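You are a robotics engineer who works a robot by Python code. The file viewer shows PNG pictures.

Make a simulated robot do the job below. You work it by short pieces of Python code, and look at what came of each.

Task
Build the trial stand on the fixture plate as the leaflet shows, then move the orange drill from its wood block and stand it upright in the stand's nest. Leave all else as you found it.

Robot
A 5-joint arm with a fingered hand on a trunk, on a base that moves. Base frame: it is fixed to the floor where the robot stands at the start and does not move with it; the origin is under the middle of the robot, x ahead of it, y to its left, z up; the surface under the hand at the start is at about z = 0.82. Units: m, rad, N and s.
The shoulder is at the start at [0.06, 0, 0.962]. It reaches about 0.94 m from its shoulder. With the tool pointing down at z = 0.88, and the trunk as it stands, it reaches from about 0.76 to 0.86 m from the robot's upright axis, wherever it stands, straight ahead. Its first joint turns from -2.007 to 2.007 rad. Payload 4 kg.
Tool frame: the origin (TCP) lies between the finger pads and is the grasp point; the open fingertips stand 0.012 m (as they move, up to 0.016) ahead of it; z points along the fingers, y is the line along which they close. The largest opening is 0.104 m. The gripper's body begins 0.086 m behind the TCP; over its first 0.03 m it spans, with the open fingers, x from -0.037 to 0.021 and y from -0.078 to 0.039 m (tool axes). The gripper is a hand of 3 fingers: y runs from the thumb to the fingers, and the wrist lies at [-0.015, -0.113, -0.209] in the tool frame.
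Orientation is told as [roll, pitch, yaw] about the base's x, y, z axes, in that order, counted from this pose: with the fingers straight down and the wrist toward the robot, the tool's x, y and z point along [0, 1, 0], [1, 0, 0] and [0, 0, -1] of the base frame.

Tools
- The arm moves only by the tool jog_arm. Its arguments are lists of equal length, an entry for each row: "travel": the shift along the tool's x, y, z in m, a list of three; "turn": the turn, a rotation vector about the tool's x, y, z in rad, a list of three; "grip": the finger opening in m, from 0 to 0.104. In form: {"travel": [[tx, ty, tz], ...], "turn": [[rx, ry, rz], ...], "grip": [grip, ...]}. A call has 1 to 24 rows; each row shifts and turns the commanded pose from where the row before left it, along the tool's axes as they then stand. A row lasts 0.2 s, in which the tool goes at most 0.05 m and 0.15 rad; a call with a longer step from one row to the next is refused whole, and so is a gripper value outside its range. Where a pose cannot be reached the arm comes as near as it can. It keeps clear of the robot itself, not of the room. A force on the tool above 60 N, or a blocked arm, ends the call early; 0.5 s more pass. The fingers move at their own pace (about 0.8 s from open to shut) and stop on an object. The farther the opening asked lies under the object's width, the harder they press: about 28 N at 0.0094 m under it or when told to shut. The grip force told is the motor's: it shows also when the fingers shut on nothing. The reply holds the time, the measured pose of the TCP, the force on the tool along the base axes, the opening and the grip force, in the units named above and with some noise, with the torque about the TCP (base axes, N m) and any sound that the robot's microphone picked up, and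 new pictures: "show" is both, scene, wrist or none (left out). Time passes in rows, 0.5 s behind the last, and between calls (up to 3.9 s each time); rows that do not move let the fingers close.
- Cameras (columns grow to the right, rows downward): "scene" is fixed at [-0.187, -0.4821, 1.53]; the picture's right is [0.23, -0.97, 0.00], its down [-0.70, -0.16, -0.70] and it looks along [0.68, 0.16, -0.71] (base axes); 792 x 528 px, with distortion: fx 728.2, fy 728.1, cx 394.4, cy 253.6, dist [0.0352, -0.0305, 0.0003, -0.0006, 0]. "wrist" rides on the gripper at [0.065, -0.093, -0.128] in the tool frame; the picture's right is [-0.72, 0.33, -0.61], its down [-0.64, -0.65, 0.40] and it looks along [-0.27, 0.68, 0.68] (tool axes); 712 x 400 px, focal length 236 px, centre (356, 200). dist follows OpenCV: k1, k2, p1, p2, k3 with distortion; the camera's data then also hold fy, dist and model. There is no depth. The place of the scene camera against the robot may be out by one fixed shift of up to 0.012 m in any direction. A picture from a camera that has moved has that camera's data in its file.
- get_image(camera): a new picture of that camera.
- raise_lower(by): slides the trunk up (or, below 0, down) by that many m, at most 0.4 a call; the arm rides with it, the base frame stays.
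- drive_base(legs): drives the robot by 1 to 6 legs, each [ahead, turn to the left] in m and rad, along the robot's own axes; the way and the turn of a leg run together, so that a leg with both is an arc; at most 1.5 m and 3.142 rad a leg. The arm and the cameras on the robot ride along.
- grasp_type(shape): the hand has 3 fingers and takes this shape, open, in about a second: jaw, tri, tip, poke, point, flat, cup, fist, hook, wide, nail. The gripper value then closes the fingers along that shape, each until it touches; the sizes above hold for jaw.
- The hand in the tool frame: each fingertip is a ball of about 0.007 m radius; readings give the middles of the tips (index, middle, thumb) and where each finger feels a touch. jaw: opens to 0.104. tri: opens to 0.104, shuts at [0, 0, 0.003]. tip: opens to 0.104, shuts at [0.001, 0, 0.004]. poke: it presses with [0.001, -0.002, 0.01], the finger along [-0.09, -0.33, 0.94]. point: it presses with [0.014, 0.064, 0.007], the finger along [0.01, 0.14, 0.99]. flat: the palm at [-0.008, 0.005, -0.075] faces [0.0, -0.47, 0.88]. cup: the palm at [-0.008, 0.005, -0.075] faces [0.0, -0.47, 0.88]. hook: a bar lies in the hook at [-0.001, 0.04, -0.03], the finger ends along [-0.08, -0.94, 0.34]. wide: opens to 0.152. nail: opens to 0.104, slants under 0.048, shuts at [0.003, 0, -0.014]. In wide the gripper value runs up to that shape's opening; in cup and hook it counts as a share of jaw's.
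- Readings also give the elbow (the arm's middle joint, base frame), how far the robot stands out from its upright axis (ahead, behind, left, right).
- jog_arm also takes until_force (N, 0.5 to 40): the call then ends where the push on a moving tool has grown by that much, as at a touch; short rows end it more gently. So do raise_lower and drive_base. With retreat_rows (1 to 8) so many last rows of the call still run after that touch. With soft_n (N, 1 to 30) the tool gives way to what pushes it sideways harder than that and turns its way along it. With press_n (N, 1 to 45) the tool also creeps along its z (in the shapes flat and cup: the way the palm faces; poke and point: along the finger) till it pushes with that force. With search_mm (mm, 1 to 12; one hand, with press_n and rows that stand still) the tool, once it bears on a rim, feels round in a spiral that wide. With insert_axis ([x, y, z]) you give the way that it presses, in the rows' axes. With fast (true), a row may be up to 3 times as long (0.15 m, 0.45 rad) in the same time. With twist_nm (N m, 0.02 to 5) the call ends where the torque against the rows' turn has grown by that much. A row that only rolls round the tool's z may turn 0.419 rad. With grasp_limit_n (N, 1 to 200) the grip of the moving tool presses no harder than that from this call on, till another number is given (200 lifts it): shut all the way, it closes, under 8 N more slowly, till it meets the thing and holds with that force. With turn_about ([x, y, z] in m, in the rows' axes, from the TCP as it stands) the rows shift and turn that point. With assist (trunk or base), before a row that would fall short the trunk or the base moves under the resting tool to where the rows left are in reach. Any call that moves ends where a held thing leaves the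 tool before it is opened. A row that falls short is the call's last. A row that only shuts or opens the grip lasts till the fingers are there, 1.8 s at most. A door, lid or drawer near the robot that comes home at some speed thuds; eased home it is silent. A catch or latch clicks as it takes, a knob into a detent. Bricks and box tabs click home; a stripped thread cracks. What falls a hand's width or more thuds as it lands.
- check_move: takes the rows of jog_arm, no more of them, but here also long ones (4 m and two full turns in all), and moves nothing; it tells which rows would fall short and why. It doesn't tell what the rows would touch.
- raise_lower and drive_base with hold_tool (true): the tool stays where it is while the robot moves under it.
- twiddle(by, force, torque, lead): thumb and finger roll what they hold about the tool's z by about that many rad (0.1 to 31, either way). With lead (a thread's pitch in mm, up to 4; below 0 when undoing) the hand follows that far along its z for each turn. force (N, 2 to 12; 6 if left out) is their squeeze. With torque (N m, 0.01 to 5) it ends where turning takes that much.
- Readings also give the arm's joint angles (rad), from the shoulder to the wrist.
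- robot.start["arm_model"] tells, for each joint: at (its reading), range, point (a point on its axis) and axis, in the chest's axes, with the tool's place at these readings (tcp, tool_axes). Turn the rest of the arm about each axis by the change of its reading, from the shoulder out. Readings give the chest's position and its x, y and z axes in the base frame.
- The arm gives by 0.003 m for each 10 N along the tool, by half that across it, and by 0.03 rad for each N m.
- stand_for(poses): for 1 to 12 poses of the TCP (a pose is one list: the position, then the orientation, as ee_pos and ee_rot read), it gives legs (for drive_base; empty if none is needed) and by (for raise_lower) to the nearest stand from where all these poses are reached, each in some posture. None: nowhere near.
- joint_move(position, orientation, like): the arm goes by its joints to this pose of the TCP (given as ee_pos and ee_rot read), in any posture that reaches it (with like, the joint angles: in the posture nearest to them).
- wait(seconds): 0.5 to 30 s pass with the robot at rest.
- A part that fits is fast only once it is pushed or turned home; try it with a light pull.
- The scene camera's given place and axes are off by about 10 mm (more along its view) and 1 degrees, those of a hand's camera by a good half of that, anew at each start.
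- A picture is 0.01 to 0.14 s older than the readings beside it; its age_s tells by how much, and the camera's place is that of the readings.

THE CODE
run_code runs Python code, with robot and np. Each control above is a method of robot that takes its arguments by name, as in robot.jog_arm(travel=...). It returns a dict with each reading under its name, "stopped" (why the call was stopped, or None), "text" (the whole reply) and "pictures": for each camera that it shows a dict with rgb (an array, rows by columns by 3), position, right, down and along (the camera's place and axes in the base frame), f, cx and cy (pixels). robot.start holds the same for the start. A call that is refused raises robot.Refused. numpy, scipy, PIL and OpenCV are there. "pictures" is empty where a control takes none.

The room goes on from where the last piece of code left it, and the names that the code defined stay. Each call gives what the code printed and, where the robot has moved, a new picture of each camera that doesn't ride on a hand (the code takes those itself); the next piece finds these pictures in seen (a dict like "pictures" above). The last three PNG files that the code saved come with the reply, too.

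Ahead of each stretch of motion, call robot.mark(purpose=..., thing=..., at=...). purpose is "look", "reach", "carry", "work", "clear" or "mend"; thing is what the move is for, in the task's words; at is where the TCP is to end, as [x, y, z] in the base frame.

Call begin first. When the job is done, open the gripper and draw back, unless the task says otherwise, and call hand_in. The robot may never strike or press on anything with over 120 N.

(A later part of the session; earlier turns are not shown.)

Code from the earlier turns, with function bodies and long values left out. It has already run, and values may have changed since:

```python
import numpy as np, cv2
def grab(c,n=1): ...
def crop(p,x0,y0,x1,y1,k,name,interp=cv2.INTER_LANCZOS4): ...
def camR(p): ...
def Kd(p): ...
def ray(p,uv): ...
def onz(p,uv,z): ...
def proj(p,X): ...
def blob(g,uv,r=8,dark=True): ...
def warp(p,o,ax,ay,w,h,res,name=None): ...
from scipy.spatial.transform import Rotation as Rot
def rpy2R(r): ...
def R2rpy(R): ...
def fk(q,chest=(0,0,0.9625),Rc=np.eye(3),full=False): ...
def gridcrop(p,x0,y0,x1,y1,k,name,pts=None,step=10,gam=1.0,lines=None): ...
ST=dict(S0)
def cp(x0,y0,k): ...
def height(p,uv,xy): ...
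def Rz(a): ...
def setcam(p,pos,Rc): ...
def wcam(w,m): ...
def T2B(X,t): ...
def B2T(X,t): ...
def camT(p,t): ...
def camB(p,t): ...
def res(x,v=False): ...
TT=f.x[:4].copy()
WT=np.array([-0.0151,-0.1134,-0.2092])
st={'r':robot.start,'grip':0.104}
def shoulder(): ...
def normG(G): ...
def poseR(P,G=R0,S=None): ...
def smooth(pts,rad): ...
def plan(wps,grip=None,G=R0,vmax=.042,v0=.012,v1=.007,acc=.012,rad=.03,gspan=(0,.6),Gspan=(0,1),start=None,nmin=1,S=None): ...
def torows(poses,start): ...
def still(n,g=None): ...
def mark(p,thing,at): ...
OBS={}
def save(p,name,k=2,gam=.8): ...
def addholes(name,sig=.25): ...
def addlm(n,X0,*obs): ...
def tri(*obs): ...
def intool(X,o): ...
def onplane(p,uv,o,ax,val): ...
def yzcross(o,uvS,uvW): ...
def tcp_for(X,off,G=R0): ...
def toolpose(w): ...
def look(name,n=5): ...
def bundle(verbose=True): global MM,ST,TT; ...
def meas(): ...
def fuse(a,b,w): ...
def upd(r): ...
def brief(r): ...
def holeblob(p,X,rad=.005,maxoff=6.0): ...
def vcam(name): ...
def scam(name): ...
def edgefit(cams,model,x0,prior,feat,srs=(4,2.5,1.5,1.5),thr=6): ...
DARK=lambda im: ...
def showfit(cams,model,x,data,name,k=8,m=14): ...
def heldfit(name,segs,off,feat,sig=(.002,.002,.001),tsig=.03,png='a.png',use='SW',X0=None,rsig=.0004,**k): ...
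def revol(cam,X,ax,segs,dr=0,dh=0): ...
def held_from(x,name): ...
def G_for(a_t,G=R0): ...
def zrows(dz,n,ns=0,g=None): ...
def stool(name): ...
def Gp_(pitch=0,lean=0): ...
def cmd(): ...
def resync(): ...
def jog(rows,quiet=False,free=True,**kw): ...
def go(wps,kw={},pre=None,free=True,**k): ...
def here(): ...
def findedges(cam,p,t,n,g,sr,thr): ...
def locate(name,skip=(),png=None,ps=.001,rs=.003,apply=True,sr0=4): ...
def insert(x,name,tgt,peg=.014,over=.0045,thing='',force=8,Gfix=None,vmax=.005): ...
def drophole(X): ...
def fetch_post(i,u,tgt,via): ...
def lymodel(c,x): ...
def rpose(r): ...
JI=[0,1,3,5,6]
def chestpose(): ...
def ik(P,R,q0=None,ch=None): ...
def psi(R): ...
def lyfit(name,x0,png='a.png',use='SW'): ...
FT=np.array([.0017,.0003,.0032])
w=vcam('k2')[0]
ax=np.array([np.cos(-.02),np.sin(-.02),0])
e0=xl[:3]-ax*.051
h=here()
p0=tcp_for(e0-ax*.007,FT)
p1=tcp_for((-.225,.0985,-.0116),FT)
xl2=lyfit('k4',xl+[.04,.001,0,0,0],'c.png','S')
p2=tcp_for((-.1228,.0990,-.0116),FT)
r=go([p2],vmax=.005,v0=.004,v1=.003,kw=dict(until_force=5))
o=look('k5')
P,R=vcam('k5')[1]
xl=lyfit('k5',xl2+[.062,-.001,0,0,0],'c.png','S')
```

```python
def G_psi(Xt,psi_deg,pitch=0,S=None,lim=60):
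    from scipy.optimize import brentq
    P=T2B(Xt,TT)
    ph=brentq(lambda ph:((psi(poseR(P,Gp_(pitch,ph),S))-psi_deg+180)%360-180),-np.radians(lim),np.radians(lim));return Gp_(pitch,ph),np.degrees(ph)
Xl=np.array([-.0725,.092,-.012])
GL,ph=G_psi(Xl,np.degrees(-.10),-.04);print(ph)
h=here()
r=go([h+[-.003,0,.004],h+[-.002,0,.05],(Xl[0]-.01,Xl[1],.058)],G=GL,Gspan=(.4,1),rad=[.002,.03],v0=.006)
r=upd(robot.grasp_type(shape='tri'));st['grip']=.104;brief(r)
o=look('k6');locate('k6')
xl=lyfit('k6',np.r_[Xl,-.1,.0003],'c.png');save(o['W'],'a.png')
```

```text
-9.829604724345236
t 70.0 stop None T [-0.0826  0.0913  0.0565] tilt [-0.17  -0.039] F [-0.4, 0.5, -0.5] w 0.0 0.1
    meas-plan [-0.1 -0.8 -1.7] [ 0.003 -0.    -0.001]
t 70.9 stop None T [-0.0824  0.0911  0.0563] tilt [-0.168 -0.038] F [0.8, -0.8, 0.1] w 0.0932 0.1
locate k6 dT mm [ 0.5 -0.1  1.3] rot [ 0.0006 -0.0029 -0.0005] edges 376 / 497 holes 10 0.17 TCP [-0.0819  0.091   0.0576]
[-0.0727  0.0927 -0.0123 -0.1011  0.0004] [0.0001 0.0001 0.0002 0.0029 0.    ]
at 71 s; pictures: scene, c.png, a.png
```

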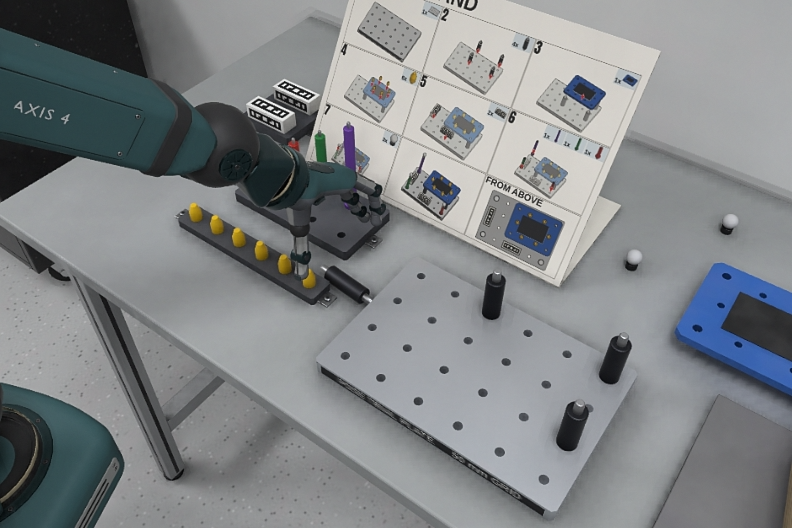

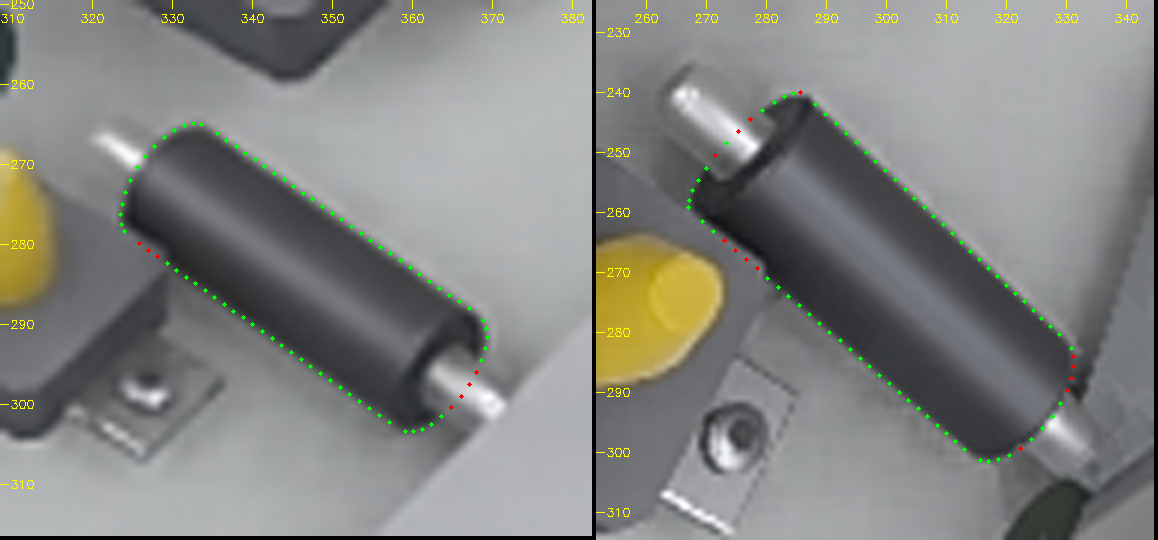

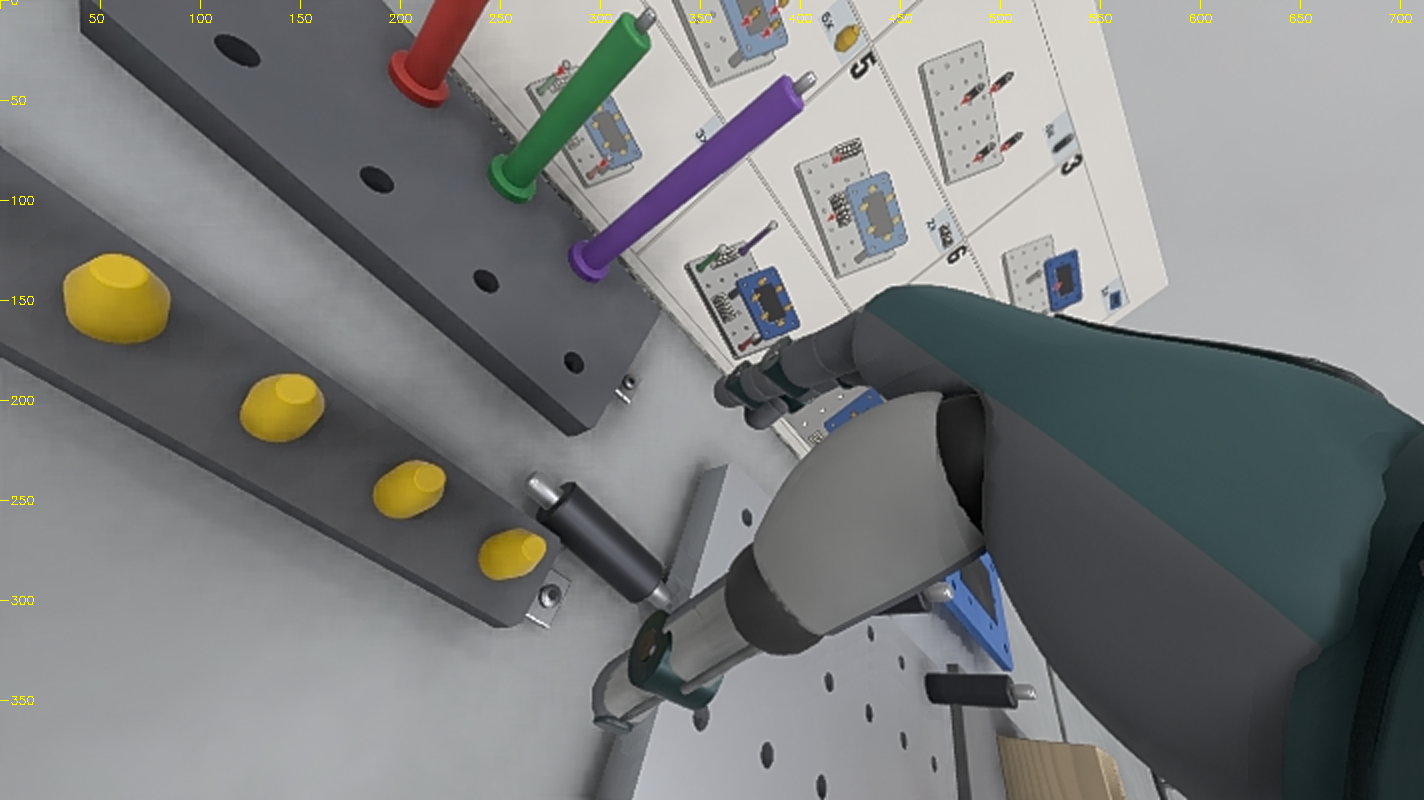

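```python
Xg=xl[:3]+[0,0,.0012];GL,ph=G_psi(Xg,np.degrees(xl[3]),-.04)
g=tcp_for(Xg,(0,.0002,.0032),GL);print(g,ph)
r=go([g+[0,0,.027]],G=GL,grip=.030,gspan=(0,.15),vmax=.008,nmin=5)
o=look('k7',3);locate('k7')
r=go([g],G=GL,vmax=.012,v1=.004,kw=dict(until_force=4))
o=look('k8');locate('k8');P,R=vcam('k8')[1]
xl=lyfit('k8',xl,'c.png');print('post in tool',R.T@(T2B(xl[:3],TT)-P),R.T@Rz(TT[3])@[np.cos(xl[3]),np.sin(xl[3]),0],r['fingertips'])
gridcrop(o['S'],290,220,400,330,8,'b.png',gam=.7);gridcrop(o['W'],290,200,420,330,7,'a.png',gam=.7);
```

```text
[-0.0733  0.0924 -0.008 ] -9.742316906061209
t 73.1 stop None T [-0.0737  0.0925  0.0187] tilt [-0.172 -0.038] F [0.0, -0.5, 1.2] w 0.0295 0.2
    meas-plan [-0.7  0.1 -0.4] [-0.001  0.004  0.007]
locate k7 dT mm [0.8 0.3 0.9] rot [-0.0003 -0.004   0.0023] edges 269 / 400 holes 10 0.14 TCP [-0.073   0.0928  0.0196]
t 74.6 stop None T [-0.0731  0.0923 -0.0079] tilt [-0.17  -0.038] F [0.4, 0.0, 2.1] w 0.0312 0.0
    touch: [-, -, [0.0029, -0.0257, 0.0115]]
    meas-plan [ 0.2 -0.2  0.1] [0.002 0.002 0.   ]
locate k8 dT mm [ 0.5 -0.1  0.9] rot [ 0.0001 -0.004   0.0004] edges 202 / 286 holes 6 0.18 TCP [-0.0726  0.0922 -0.007 ]
[-0.0726  0.0924 -0.012  -0.1     0.0002] [0.0001 0.0001 0.0002 0.0035 0.    ]
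post in tool [0.0009 0.     0.0049] [-0.986  -0.0003  0.1667] [[0.0076, 0.022, 0.0035], [-0.0089, 0.0223, 0.004], [-0.0002, -0.0233, 0.0031]]
at 75 s; pictures: scene, c.png, b.png, a.png
```

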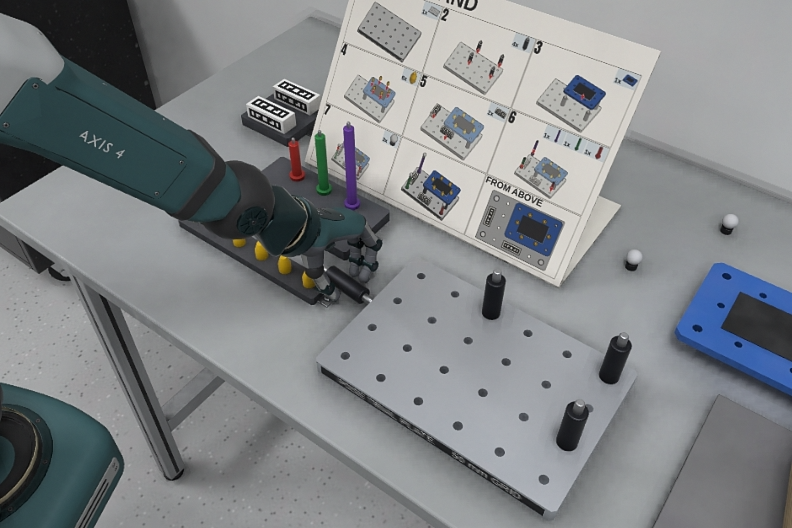

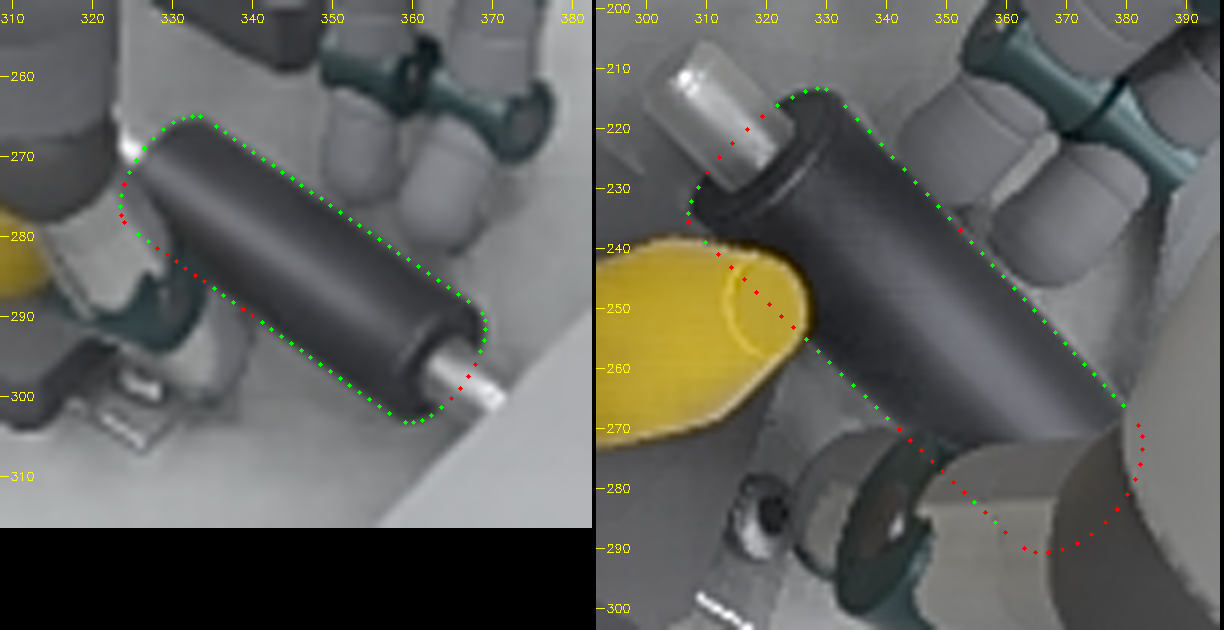

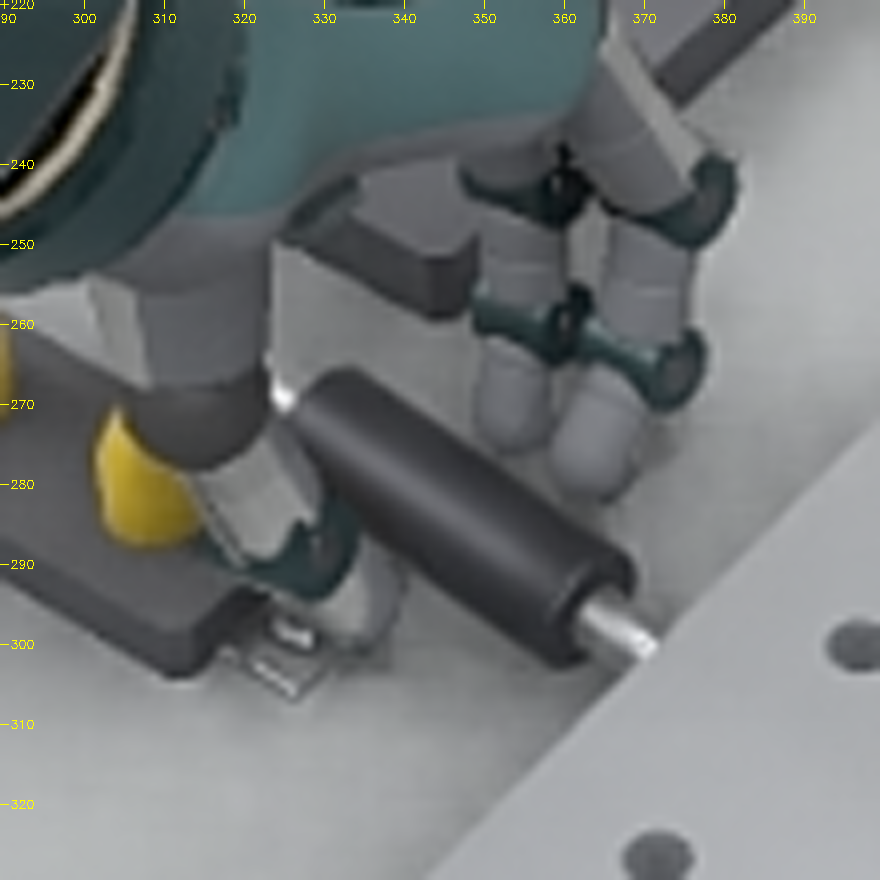

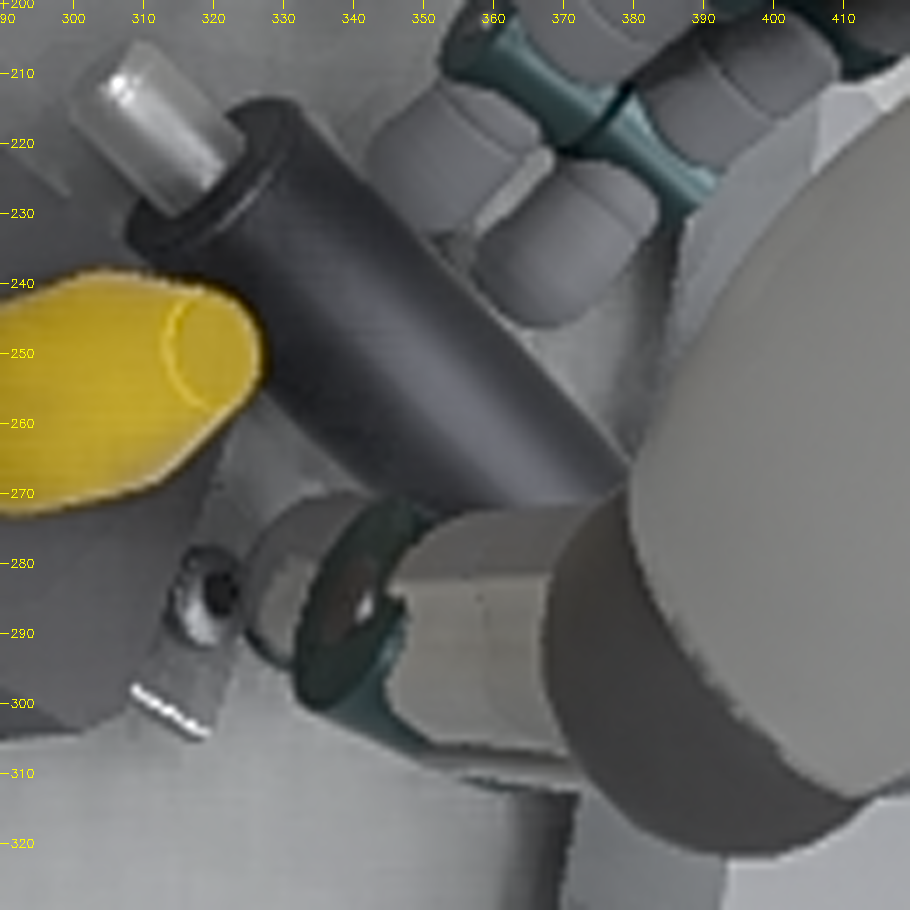

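```python
r=jog(still(2,0.006),free=False,grasp_limit_n=11);print(r['fingertips'])
o=look('k9');locate('k9',apply=False);P,R=vcam('k9')[1]
xl=lyfit('k9',xl,'c.png');print('post in tool',R.T@(T2B(xl[:3],TT)-P),R.T@Rz(TT[3])@[np.cos(xl[3]),np.sin(xl[3]),0])
```

```text
t 75.8 stop None T [-0.073   0.0919 -0.0081] tilt [-0.169 -0.036] F [-0.1, 0.0, 2.4] w 0.0154 9.2
    mean force: [0.04, 0.3, 2.34]
    touch: [[0.0089, 0.0098, 0.0041], [-0.0088, 0.0096, 0.005], [-0.0003, -0.0128, 0.0036]]
    meas-plan [-0.5 -0.3 -1.1] [0.001 0.004 0.001]
[[0.0093, 0.0148, 0.0039], [-0.0088, 0.014, 0.0039], [-0.0013, -0.0174, 0.0038]]
locate k9 dT mm [0.6 0.1 1. ] rot [-0.0003 -0.0039 -0.0009] edges 196 / 290 holes 6 0.19 TCP [-0.0725  0.092  -0.0071]
[-0.073   0.0911 -0.012  -0.1383  0.0002] [0.0001 0.0001 0.0001 0.0037 0.0001]
post in tool [ 0.0012 -0.0012  0.0048] [-0.9855 -0.0387  0.1653]
at 76 s; pictures: scene, c.png
```

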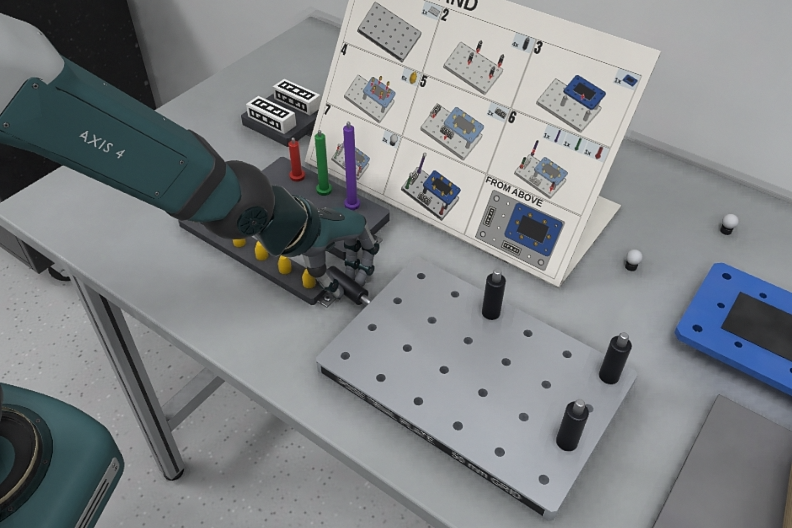

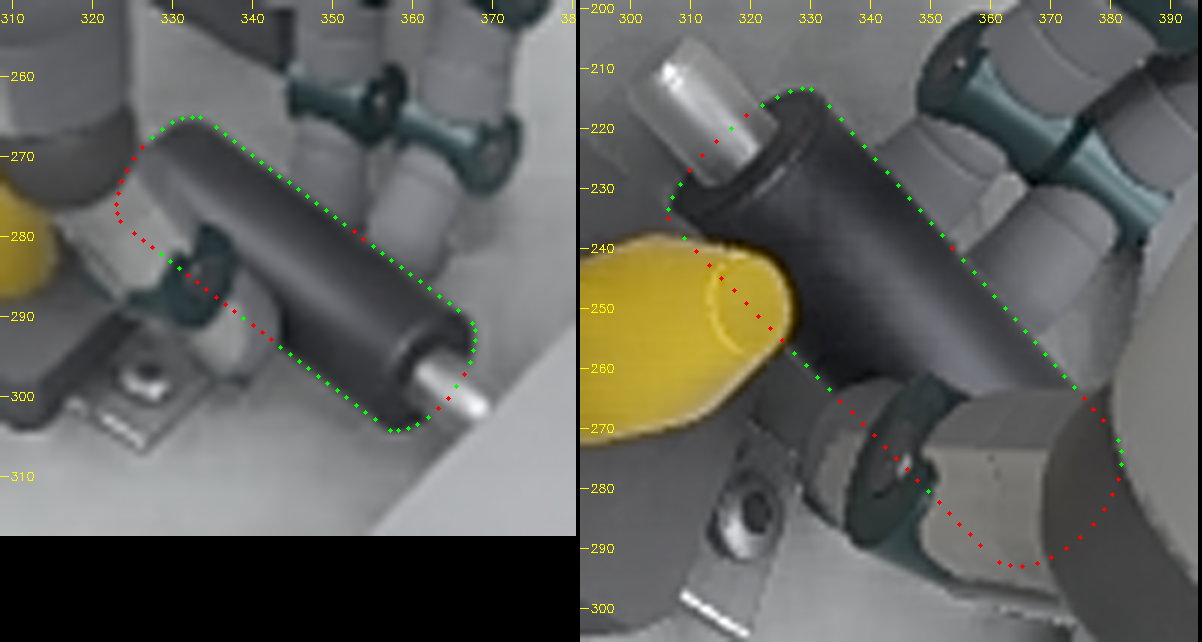

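```python
r=go([here()+[0,0,.02]],G=normG(cmd()[1]),vmax=.008,v0=.004,v1=.008)
assert not r['stopped']
def trunk(by,**kw):
    P,R=cmd();r=upd(robot.raise_lower(by=by,**kw));m=meas()
    st['cmd']=(m[0],fuse((P,R),m,.6)[1]);brief(r);return r
r=trunk(.15);print(r['chest position'],r['fingertips'])
o=look('k10');locate('k10');P,R=vcam('k10')[1]
def genfit(name,c_t,a_t,segs,feat,png='c.png',use='SW',sig=.002,tsig=.05,**k):
    """fit a body of revolution given by a point c_t and an axis a_t in the tool frame"""
    w,(P,R)=vcam(name);cams=[c for c,n in((scam(name),'S'),(w,'W')) if n in use]
    c_t=np.array(c_t,float);a_t=np.array(a_t,float);a_t/=np.linalg.norm(a_t);e1=np.cross(a_t,[0,1,0]);e1/=np.linalg.norm(e1);e2=np.cross(a_t,e1)
    def ca(x):
        a=a_t+x[3]*e1+x[4]*e2;return c_t+x[:3],a/np.linalg.norm(a)
    def model(c,x):
        cc,a=ca(x);X=B2T(P+R@cc,TT);ax=(R@a)@Rz(TT[3]);sg=1 if (c['position']-X)@ax>0 else -1
        return revol(c,X,ax*sg,segs,x[5],0)
    x,data,sd=edgefit(cams,model,np.zeros(6),lambda x:np.r_[x[:3]/sig,x[3:5]/tsig,x[5]/.0004],feat,**k)
    showfit(cams,model,x,data,png);cc,a=ca(x);print('in tool',cc,a,'T',B2T(P+R@cc,TT),(R@a)@Rz(TT[3]),'sd',sd[:5]);return cc,a
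CSEG=[(.0103,-.0295,.0295,True,True)]
cc,aa=genfit('k10',(.001,-.0005,.0048),(.9855,.0,-.165),CSEG,DARK)
```

```text
t 76.9 stop None T [-0.0728  0.092   0.0124] tilt [-0.169 -0.04 ] F [0.5, 0.0, -1.8] w 0.0134 11.1
    touch: [[0.0089, 0.0098, 0.0038], [-0.0079, 0.0081, 0.0049], [-0.0014, -0.011, 0.0043]]
    meas-plan [-0.3 -0.2 -0.8] [0.    0.002 0.004]
t 79.3 stop None T [-0.072   0.0921  0.1608] tilt [-0.17  -0.038] F [0.2, -0.7, -0.7] w 0.0135 11.4
    touch: [[0.0079, 0.0101, 0.0045], [-0.0096, 0.0093, 0.0056], [-0.0012, -0.0111, 0.0038]]
[0.0006, -0.0004, 1.112] [[0.0081, 0.0153, 0.0044], [-0.0088, 0.014, 0.0039], [0.0002, -0.0163, 0.0034]]
locate k10 dT mm [-0.5 -0.4 -0. ] rot [ 0.0008 -0.0005 -0.0009] edges 440 / 515 holes 17 0.13 TCP [-0.0726  0.0917  0.1608]
in tool [ 0.0011 -0.0013  0.0051] [ 0.9864  0.0677 -0.1498] T [-0.0729  0.0906  0.1555] [-0.9858  0.1671 -0.0154] sd [0.0001 0.0002 0.0002 0.0144 0.0116]
at 79 s; pictures: scene, c.png
```

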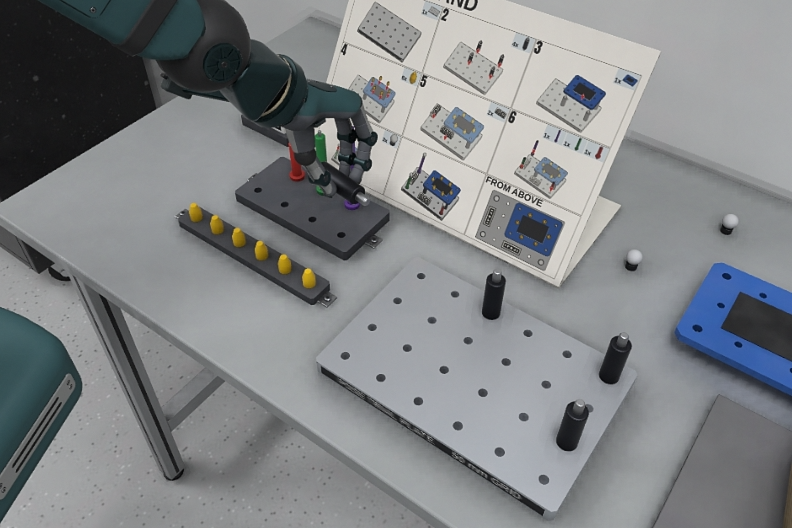

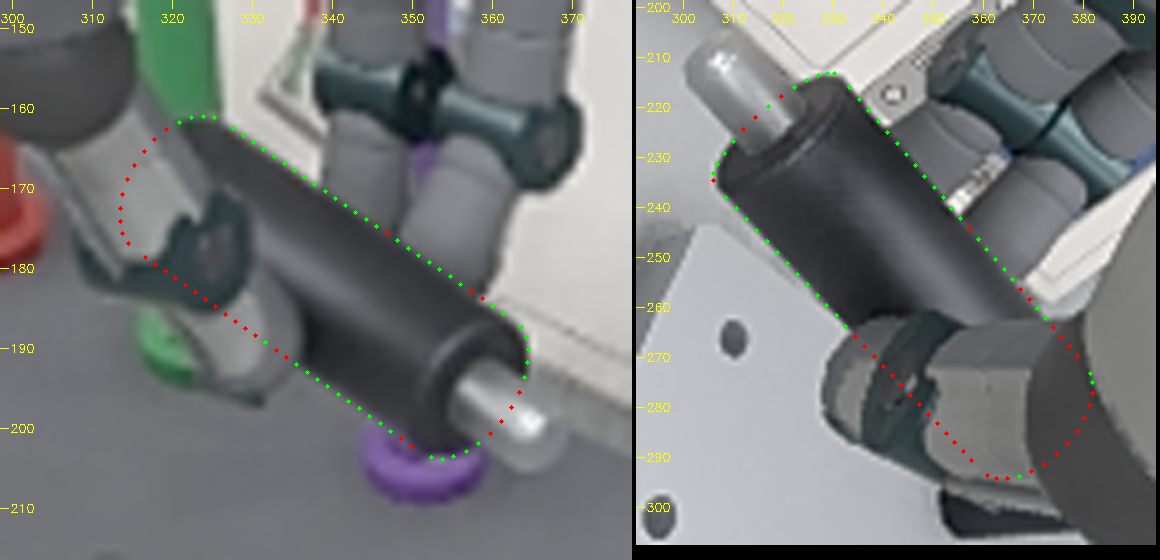

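```python
GV=G_for(aa,Gp_(0,np.radians(79)));offb=cc-aa*.030
t=tcp_for((.1,.05,.030),offb,GV);print(t)
rows,poses=plan([(.02,.06,.13),(t[0],t[1],.10),t],start=cmd(),G=GV,Gspan=(0,.8),rad=.05)
print(len(poses));
q=st['r']['joint angles']
for p,R in poses:
    q,e=ik(p,R,q);print(B2T(p,TT),q[JI].round(2),round(e,4),'wrist',B2T(p+R@WT,TT),'housing',B2T(p+R@[-.015,-.05,-.125],TT)[2].round(3),'peg',B2T(p+R@(cc-aa*.044),TT))
o=OBS['k10'];gridcrop(o['S'],0,280,140,528,4,'a.png',gam=.7);gridcrop(OBS['k9']['S'],0,370,140,528,5,'b.png',gam=.7);
```

```text
[0.1007 0.0446 0.0598]
35
[-0.0709  0.0911  0.1603] [ 0.71  0.02  2.41  0.01 -0.24] 0.0 wrist [-0.1035 -0.029   0.3637] housing 0.284 peg [-0.0282  0.0816  0.155 ]
[-0.0686  0.0903  0.1595] [ 0.72  0.02  2.42 -0.01 -0.2 ] 0.0 wrist [-0.1016 -0.0318  0.3616] housing 0.282 peg [-0.0263  0.0795  0.1533]
[-0.0656  0.0893  0.1585] [ 0.73  0.02  2.43 -0.03 -0.16] 0.0 wrist [-0.0994 -0.0355  0.3588] housing 0.28 peg [-0.024   0.0768  0.1511]
[-0.062   0.088   0.1573] [ 0.74  0.02  2.44 -0.06 -0.11] 0.0 wrist [-0.0968 -0.0402  0.3553] housing 0.278 peg [-0.0213  0.0736  0.1484]
[-0.0577  0.0866  0.1559] [ 0.76  0.02  2.46 -0.1  -0.05] 0.0 wrist [-0.094  -0.0458  0.3508] housing 0.275 peg [-0.0182  0.0701  0.1452]
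[-0.0527  0.0849  0.1542] [ 0.78  0.02  2.48 -0.14  0.01] 0.0 wrist [-0.0911 -0.0524  0.3453] housing 0.271 peg [-0.0147  0.0664  0.1416]
[-0.0471  0.083   0.1523] [ 0.8   0.02  2.5  -0.2   0.09] 0.0 wrist [-0.0883 -0.06    0.3387] housing 0.266 peg [-0.011   0.0625  0.1374]
[-0.0408  0.0808  0.1502] [ 0.82  0.03  2.53 -0.26  0.16] 0.0 wrist [-0.0855 -0.0684  0.3307] housing 0.261 peg [-0.0069  0.0586  0.1329]
[-0.0339  0.0784  0.1479] [ 0.84  0.04  2.56 -0.34  0.24] 0.0 wrist [-0.0829 -0.0776  0.3214] housing 0.254 peg [-0.0025  0.0548  0.1279]
[-0.0263  0.0758  0.1454] [ 0.87  0.06  2.57 -0.39  0.33] 0.0049 wrist [-0.0806 -0.0874  0.3105] housing 0.247 peg [0.0023 0.0513 0.1225]
[-0.018   0.0731  0.1427] [ 0.89  0.09  2.57 -0.44  0.41] 0.0122 wrist [-0.0784 -0.0975  0.2979] housing 0.238 peg [0.0076 0.0482 0.1168]
[-0.0091  0.0702  0.1396] [ 0.92  0.13  2.57 -0.5   0.51] 0.0197 wrist [-0.0765 -0.1076  0.2836] housing 0.228 peg [0.0134 0.0457 0.1107]
[0.0003 0.0672 0.1364] [ 0.94  0.17  2.57 -0.58  0.6 ] 0.0268 wrist [-0.0746 -0.1171  0.2678] housing 0.217 peg [0.0197 0.0438 0.1045]
[0.0097 0.0645 0.1332] [ 0.97  0.22  2.57 -0.67  0.69] 0.033 wrist [-0.0728 -0.1254  0.2514] housing 0.205 peg [0.0262 0.0428 0.0985]
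[0.0192 0.0618 0.1299] [ 0.99  0.29  2.57 -0.8   0.78] 0.0378 wrist [-0.0708 -0.1326  0.2346] housing 0.194 peg [0.033  0.0423 0.0928]
[0.0287 0.0594 0.1265] [ 1.01  0.39  2.57 -0.97  0.87] 0.0404 wrist [-0.0685 -0.1385  0.2174] housing 0.181 peg [0.04   0.0426 0.0874]
[0.0381 0.0571 0.1231] [ 1.04  0.52  2.57 -1.2   0.96] 0.0395 wrist [-0.0659 -0.1432  0.2002] housing 0.169 peg [0.0471 0.0433 0.0823]
[0.0471 0.055  0.1199] [ 1.06  0.63  2.57 -1.41  1.05] 0.0346 wrist [-0.063  -0.1466  0.1839] housing 0.157 peg [0.0542 0.0444 0.0777]
[0.0557 0.0532 0.1167] [ 1.08  0.71  2.57 -1.53  1.13] 0.0277 wrist [-0.0598 -0.1489  0.1685] housing 0.146 peg [0.0609 0.0458 0.0736]
[0.0637 0.0517 0.1136] [ 1.09  0.75  2.57 -1.61  1.21] 0.02 wrist [-0.0564 -0.1503  0.154 ] housing 0.135 peg [0.0674 0.0473 0.0699]
[0.0711 0.0503 0.1102] [ 1.11  0.78  2.57 -1.66  1.27] 0.0122 wrist [-0.053  -0.1511  0.1402] housing 0.125 peg [0.0733 0.049  0.0662]
[0.0776 0.049  0.1062] [ 1.12  0.81  2.57 -1.7   1.34] 0.0044 wrist [-0.0499 -0.1514  0.1268] housing 0.115 peg [0.0785 0.0506 0.0621]
[0.0832 0.048  0.1017] [ 1.13  0.84  2.55 -1.74  1.4 ] 0.0 wrist [-0.047  -0.1514  0.114 ] housing 0.105 peg [0.0829 0.0522 0.0579]
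[0.0879 0.0471 0.097 ] [ 1.14  0.87  2.53 -1.76  1.43] 0.0 wrist [-0.0442 -0.1512  0.1058] housing 0.098 peg [0.0871 0.0524 0.0533]
[0.0917 0.0463 0.0921] [ 1.15  0.89  2.52 -1.76  1.43] 0.0 wrist [-0.0419 -0.151   0.1009] housing 0.093 peg [0.0909 0.0517 0.0483]
[0.0946 0.0458 0.0872] [ 1.15  0.91  2.51 -1.77  1.43] 0.0 wrist [-0.04   -0.1508  0.096 ] housing 0.088 peg [0.0938 0.0512 0.0435]
[0.0967 0.0454 0.0825] [ 1.16  0.93  2.5  -1.77  1.43] 0.0 wrist [-0.0387 -0.1507  0.0913] housing 0.083 peg [0.0959 0.0508 0.0387]
[0.0982 0.0451 0.0781] [ 1.16  0.94  2.49 -1.78  1.43] 0.0 wrist [-0.0377 -0.1506  0.0868] housing 0.079 peg [0.0975 0.0505 0.0343]
[0.0992 0.0449 0.074 ] [ 1.16  0.96  2.48 -1.78  1.43] 0.0 wrist [-0.037  -0.1506  0.0828] housing 0.075 peg [0.0985 0.0503 0.0303]
[0.0999 0.0448 0.0704] [ 1.16  0.97  2.47 -1.79  1.43] 0.0 wrist [-0.0366 -0.1505  0.0792] housing 0.071 peg [0.0992 0.0501 0.0267]
[0.1003 0.0447 0.0673] [ 1.16  0.98  2.46 -1.79  1.43] 0.0 wrist [-0.0363 -0.1505  0.076 ] housing 0.068 peg [0.0996 0.0501 0.0235]
[0.1006 0.0447 0.0646] [ 1.16  0.99  2.46 -1.8   1.43] 0.0 wrist [-0.0362 -0.1505  0.0734] housing 0.065 peg [0.0998 0.05   0.0209]
[0.1006 0.0446 0.0625] [ 1.16  1.    2.45 -1.8   1.43] 0.0 wrist [-0.0361 -0.1505  0.0713] housing 0.063 peg [0.0999 0.05   0.0187]
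[0.1007 0.0446 0.0609] [ 1.16  1.01  2.45 -1.8   1.43] 0.0 wrist [-0.0361 -0.1505  0.0696] housing 0.061 peg [0.1    0.05   0.0171]
[0.1007 0.0446 0.0598] [ 1.16  1.01  2.45 -1.81  1.43] 0.0 wrist [-0.0361 -0.1505  0.0685] housing 0.06 peg [0.1   0.05  0.016]
at 79 s; pictures: a.png, b.png
```

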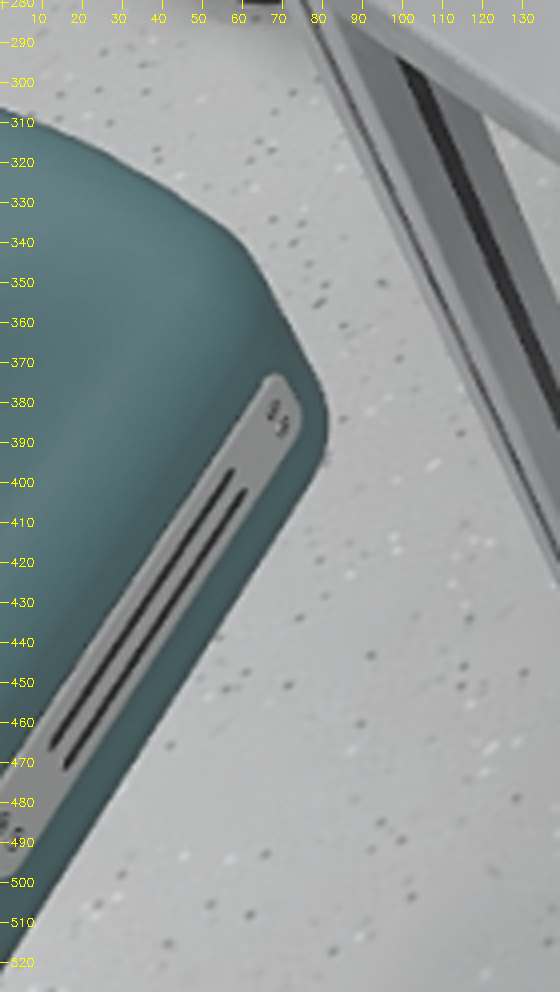

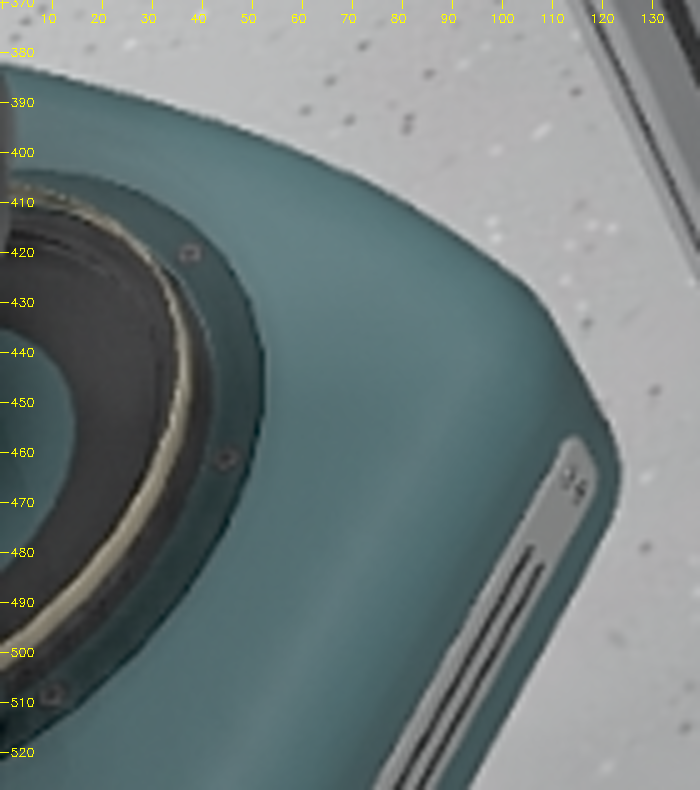

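```python
def jplan(targets,grip=None,gspan=(0,.6),step=.125,vmax=.042,q0s=None,ease=(2,3)):
    """targets: list of (P,R) base poses; interpolated in joint space"""
    P0_,R0_=cmd();q,_=ik(P0_,R0_);qs=[q]
    for i,(P,R) in enumerate(targets):
        q,e=ik(P,R,q if q0s is None else q0s[i]);assert e<.001,('unreachable',i,e,q);qs.append(q)
    c,Rc=chestpose();Q=smooth(qs,10.) if len(qs)>2 else np.array(qs)
    L=np.r_[0,np.cumsum(np.linalg.norm(np.diff(Q,axis=0),axis=1))];ss=np.linspace(0,L[-1],150)
    Qd=np.array([np.interp(ss,L,Q[:,k]) for k in range(7)]).T;F_=[fk(q,c,Rc) for q in Qd]
    d=[max(np.linalg.norm(b[0]-a[0])/vmax,Rot.from_matrix(a[1].T@b[1]).magnitude()/step) for a,b in zip(F_[:-1],F_[1:])]
    C_=np.r_[0,np.cumsum(d)];x=np.linspace(0,C_[-1],500);v=np.minimum(1,np.minimum(np.sqrt(.03+2*x/ease[0]),np.sqrt(.01+2*(C_[-1]-x)/ease[1])))
    tt=np.r_[0,np.cumsum(np.diff(x)/(.5*(v[1:]+v[:-1])))];n=int(np.ceil(tt[-1]))
    xk=np.interp(np.linspace(0,tt[-1],n+1)[1:],tt,x);poses=[fk(np.array([np.interp(a,C_,Qd[:,k]) for k in range(7)]),c,Rc) for a in xk]
    tr,tu=torows(poses,(P0_,R0_));g0=st['grip'];g1=g0 if grip is None else grip
    gr=[float(g0+(g1-g0)*np.clip((a/C_[-1]-gspan[0])/(gspan[1]-gspan[0]),0,1)) for a in xk]
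    return dict(travel=tr,turn=tu,grip=gr),poses
def PG(Xt,G): P=T2B(Xt,TT);return P,poseR(P,G)
rows,poses=jplan([PG(t+[0,0,.012],GV)],q0s=[[1.16,0,0,2.45,0,-1.8,1.43]])
for p,R in poses: print(B2T(p,TT),'wrist',B2T(p+R@WT,TT),'peg',B2T(p+R@(cc-aa*.044),TT))
print(len(poses),robot.check_move(**{k:v[:24] for k,v in rows.items()})['text'])
sb=camB(ST,TT);sb2=setcam(sb,sb['position']-[0,0,.1495],camR(sb))
for a,b in [((114.5,466.5),(69,384)),((106,478.5),(57.5,396.5)),((108.3,482.3),(60.5,401.7)),((124,463),(81.5,386)),((106,428),(59,339))]:
    print(tri((sb,a),(sb2,b)))
```

```text
[-0.0679  0.0961  0.1561] wrist [-0.1013 -0.0264  0.3579] peg [-0.0253  0.086   0.1504]
[-0.0577  0.1047  0.1464] wrist [-0.0937 -0.0259  0.3427] peg [-0.0164  0.0915  0.1384]
[-0.0459  0.1132  0.136 ] wrist [-0.0853 -0.0264  0.3252] peg [-0.0064  0.0968  0.1251]
[-0.0338  0.1203  0.1261] wrist [-0.0773 -0.028   0.3077] peg [0.0035 0.1013 0.1122]
[-0.0215  0.1259  0.1169] wrist [-0.0696 -0.0308  0.29  ] peg [0.0133 0.1049 0.0998]
[-0.0091  0.13    0.1083] wrist [-0.0623 -0.0346  0.2724] peg [0.0229 0.1075 0.088 ]
[0.0033 0.1325 0.1006] wrist [-0.0556 -0.0396  0.2547] peg [0.0323 0.1092 0.0769]
[0.0155 0.1333 0.0936] wrist [-0.0495 -0.0457  0.2371] peg [0.0414 0.1098 0.0667]
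[0.0276 0.1323 0.0875] wrist [-0.0441 -0.0528  0.2196] peg [0.0502 0.1093 0.0574]
[0.0392 0.1296 0.0822] wrist [-0.0394 -0.0608  0.2023] peg [0.0586 0.1077 0.0491]
[0.0503 0.1249 0.0778] wrist [-0.0355 -0.0699  0.1852] peg [0.0665 0.1049 0.042 ]
[0.0608 0.1184 0.0743] wrist [-0.0326 -0.0798  0.1684] peg [0.0739 0.1008 0.0361]
[0.0705 0.11   0.0718] wrist [-0.0306 -0.0905  0.152 ] peg [0.0806 0.0954 0.0314]
[0.0792 0.0997 0.0701] wrist [-0.0296 -0.102   0.136 ] peg [0.0866 0.0886 0.0281]
[0.0868 0.0875 0.0693] wrist [-0.0297 -0.1141  0.1205] peg [0.0916 0.0804 0.0261]
[0.0931 0.0735 0.0695] wrist [-0.031  -0.1269  0.1054] peg [0.0957 0.0707 0.0255]
[0.0977 0.0593 0.0703] wrist [-0.0331 -0.1389  0.0923] peg [0.0984 0.0606 0.0263]
[0.0999 0.0493 0.0712] wrist [-0.0351 -0.1469  0.0841] peg [0.0996 0.0534 0.0274]
[0.1007 0.0446 0.0718] wrist [-0.0361 -0.1505  0.0805] peg [0.1   0.05  0.028]
19 every row is in reach
fingertips at the last pose, as now bent (base frame): [[0.277, -0.431, 0.924], [0.275, -0.43, 0.907], [0.291, -0.403, 0.914]]
[ 0.1057 -0.1099  0.8197]
[ 0.0899 -0.1102  0.8241]
[ 0.0897 -0.1105  0.8164]
[ 0.127  -0.0979  0.7817]
[ 0.131  -0.0949  0.8474]
at 79 s; pictures: scene
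```

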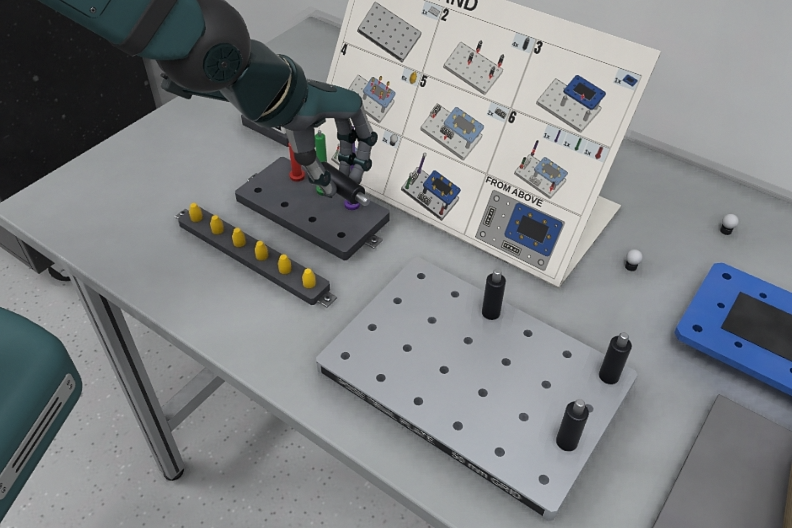

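```python
import inspect
def jplan(targets,grip=None,gspan=(0,.6),step=.125,vmax=.042,q0s=None,ease=(2,3),rad=.3,start=None,ch=None):
    P0_,R0_=cmd() if start is None else start;ch=chestpose() if ch is None else ch;q,_=ik(P0_,R0_,None,ch);qs=[q]
    for i,(P,R) in enumerate(targets):
        q,e=ik(P,R,q if (q0s is None or q0s[i] is None) else q0s[i],ch);assert e<.001,('unreachable',i,e,q);qs.append(q)
    c,Rc=ch;Q=smooth(qs,rad) if len(qs)>2 else np.array(qs)
    L=np.r_[0,np.cumsum(np.linalg.norm(np.diff(Q,axis=0),axis=1))];ss=np.linspace(0,L[-1],200)
    Qd=np.array([np.interp(ss,L,Q[:,k]) for k in range(7)]).T;F_=[fk(q,c,Rc) for q in Qd]
    d=[max(np.linalg.norm(b[0]-a[0])/vmax,Rot.from_matrix(a[1].T@b[1]).magnitude()/step) for a,b in zip(F_[:-1],F_[1:])]
    C_=np.r_[0,np.cumsum(d)];x=np.linspace(0,C_[-1],500);v=np.minimum(1,np.minimum(np.sqrt(.03+2*x/ease[0]),np.sqrt(.01+2*(C_[-1]-x)/ease[1])))
    tt=np.r_[0,np.cumsum(np.diff(x)/(.5*(v[1:]+v[:-1])))];n=int(np.ceil(tt[-1]))
    xk=np.interp(np.linspace(0,tt[-1],n+1)[1:],tt,x);poses=[fk(np.array([np.interp(a,C_,Qd[:,k]) for k in range(7)]),c,Rc) for a in xk]
    tr,tu=torows(poses,(P0_,R0_));g0=st['grip'];g1=g0 if grip is None else grip
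    gr=[float(g0+(g1-g0)*np.clip((a/C_[-1]-gspan[0])/(gspan[1]-gspan[0]),0,1)) for a in xk]
    return dict(travel=tr,turn=tu,grip=gr),poses
rows,poses=jplan([PG(t+[0,0,.05],GV),PG(t,GV)],q0s=[[1.16,0,0,2.45,0,-1.8,1.43],None],rad=.12)
dmin=9
for p,R in poses:
    for f_ in [(-.023,.048,-.036),(-.016,.033,-.008),(-.009,.016,.004),cc-aa*.04]:
        X=B2T(p+R@np.array(f_),TT);dmin=min(dmin,np.linalg.norm(X-[.1,.15,min(X[2],.074)]))
print(len(poses),dmin);assert dmin>.03
r=jog(rows)
o=look('k11');locate('k11',png='a.png')
cc,aa=genfit('k11',cc,aa,CSEG,DARK);gridcrop(o['S'],300,260,540,480,5,'b.png',gam=.7);
```

```text
20 0.04822798487613769
t 83.8 stop None T [0.101  0.0447 0.0598] tilt [ 1.419 -0.067] F [-0.9, -0.6, -0.5] w 0.0134 10.9
    touch: [[0.0085, 0.0099, 0.0043], [-0.0082, 0.0096, 0.0053], [-0.0014, -0.0111, 0.0045]]
    meas-plan [0.4 0.1 0.1] [ 0.001  0.    -0.001]
locate k11 dT mm [ 1.3 -0.   0.6] rot [ 0.0016 -0.0008 -0.0001] edges 133 / 168 holes 4 0.08 TCP [0.1023 0.0447 0.0604]
in tool [ 0.0012 -0.0018  0.0053] [ 0.9761  0.0494 -0.2116] T [0.1011 0.0503 0.0606] [-0.0226 -0.0598  0.998 ] sd [0.0001 0.0001 0.0001 0.0049 0.0045]
at 84 s; pictures: scene, a.png, c.png, b.png
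```

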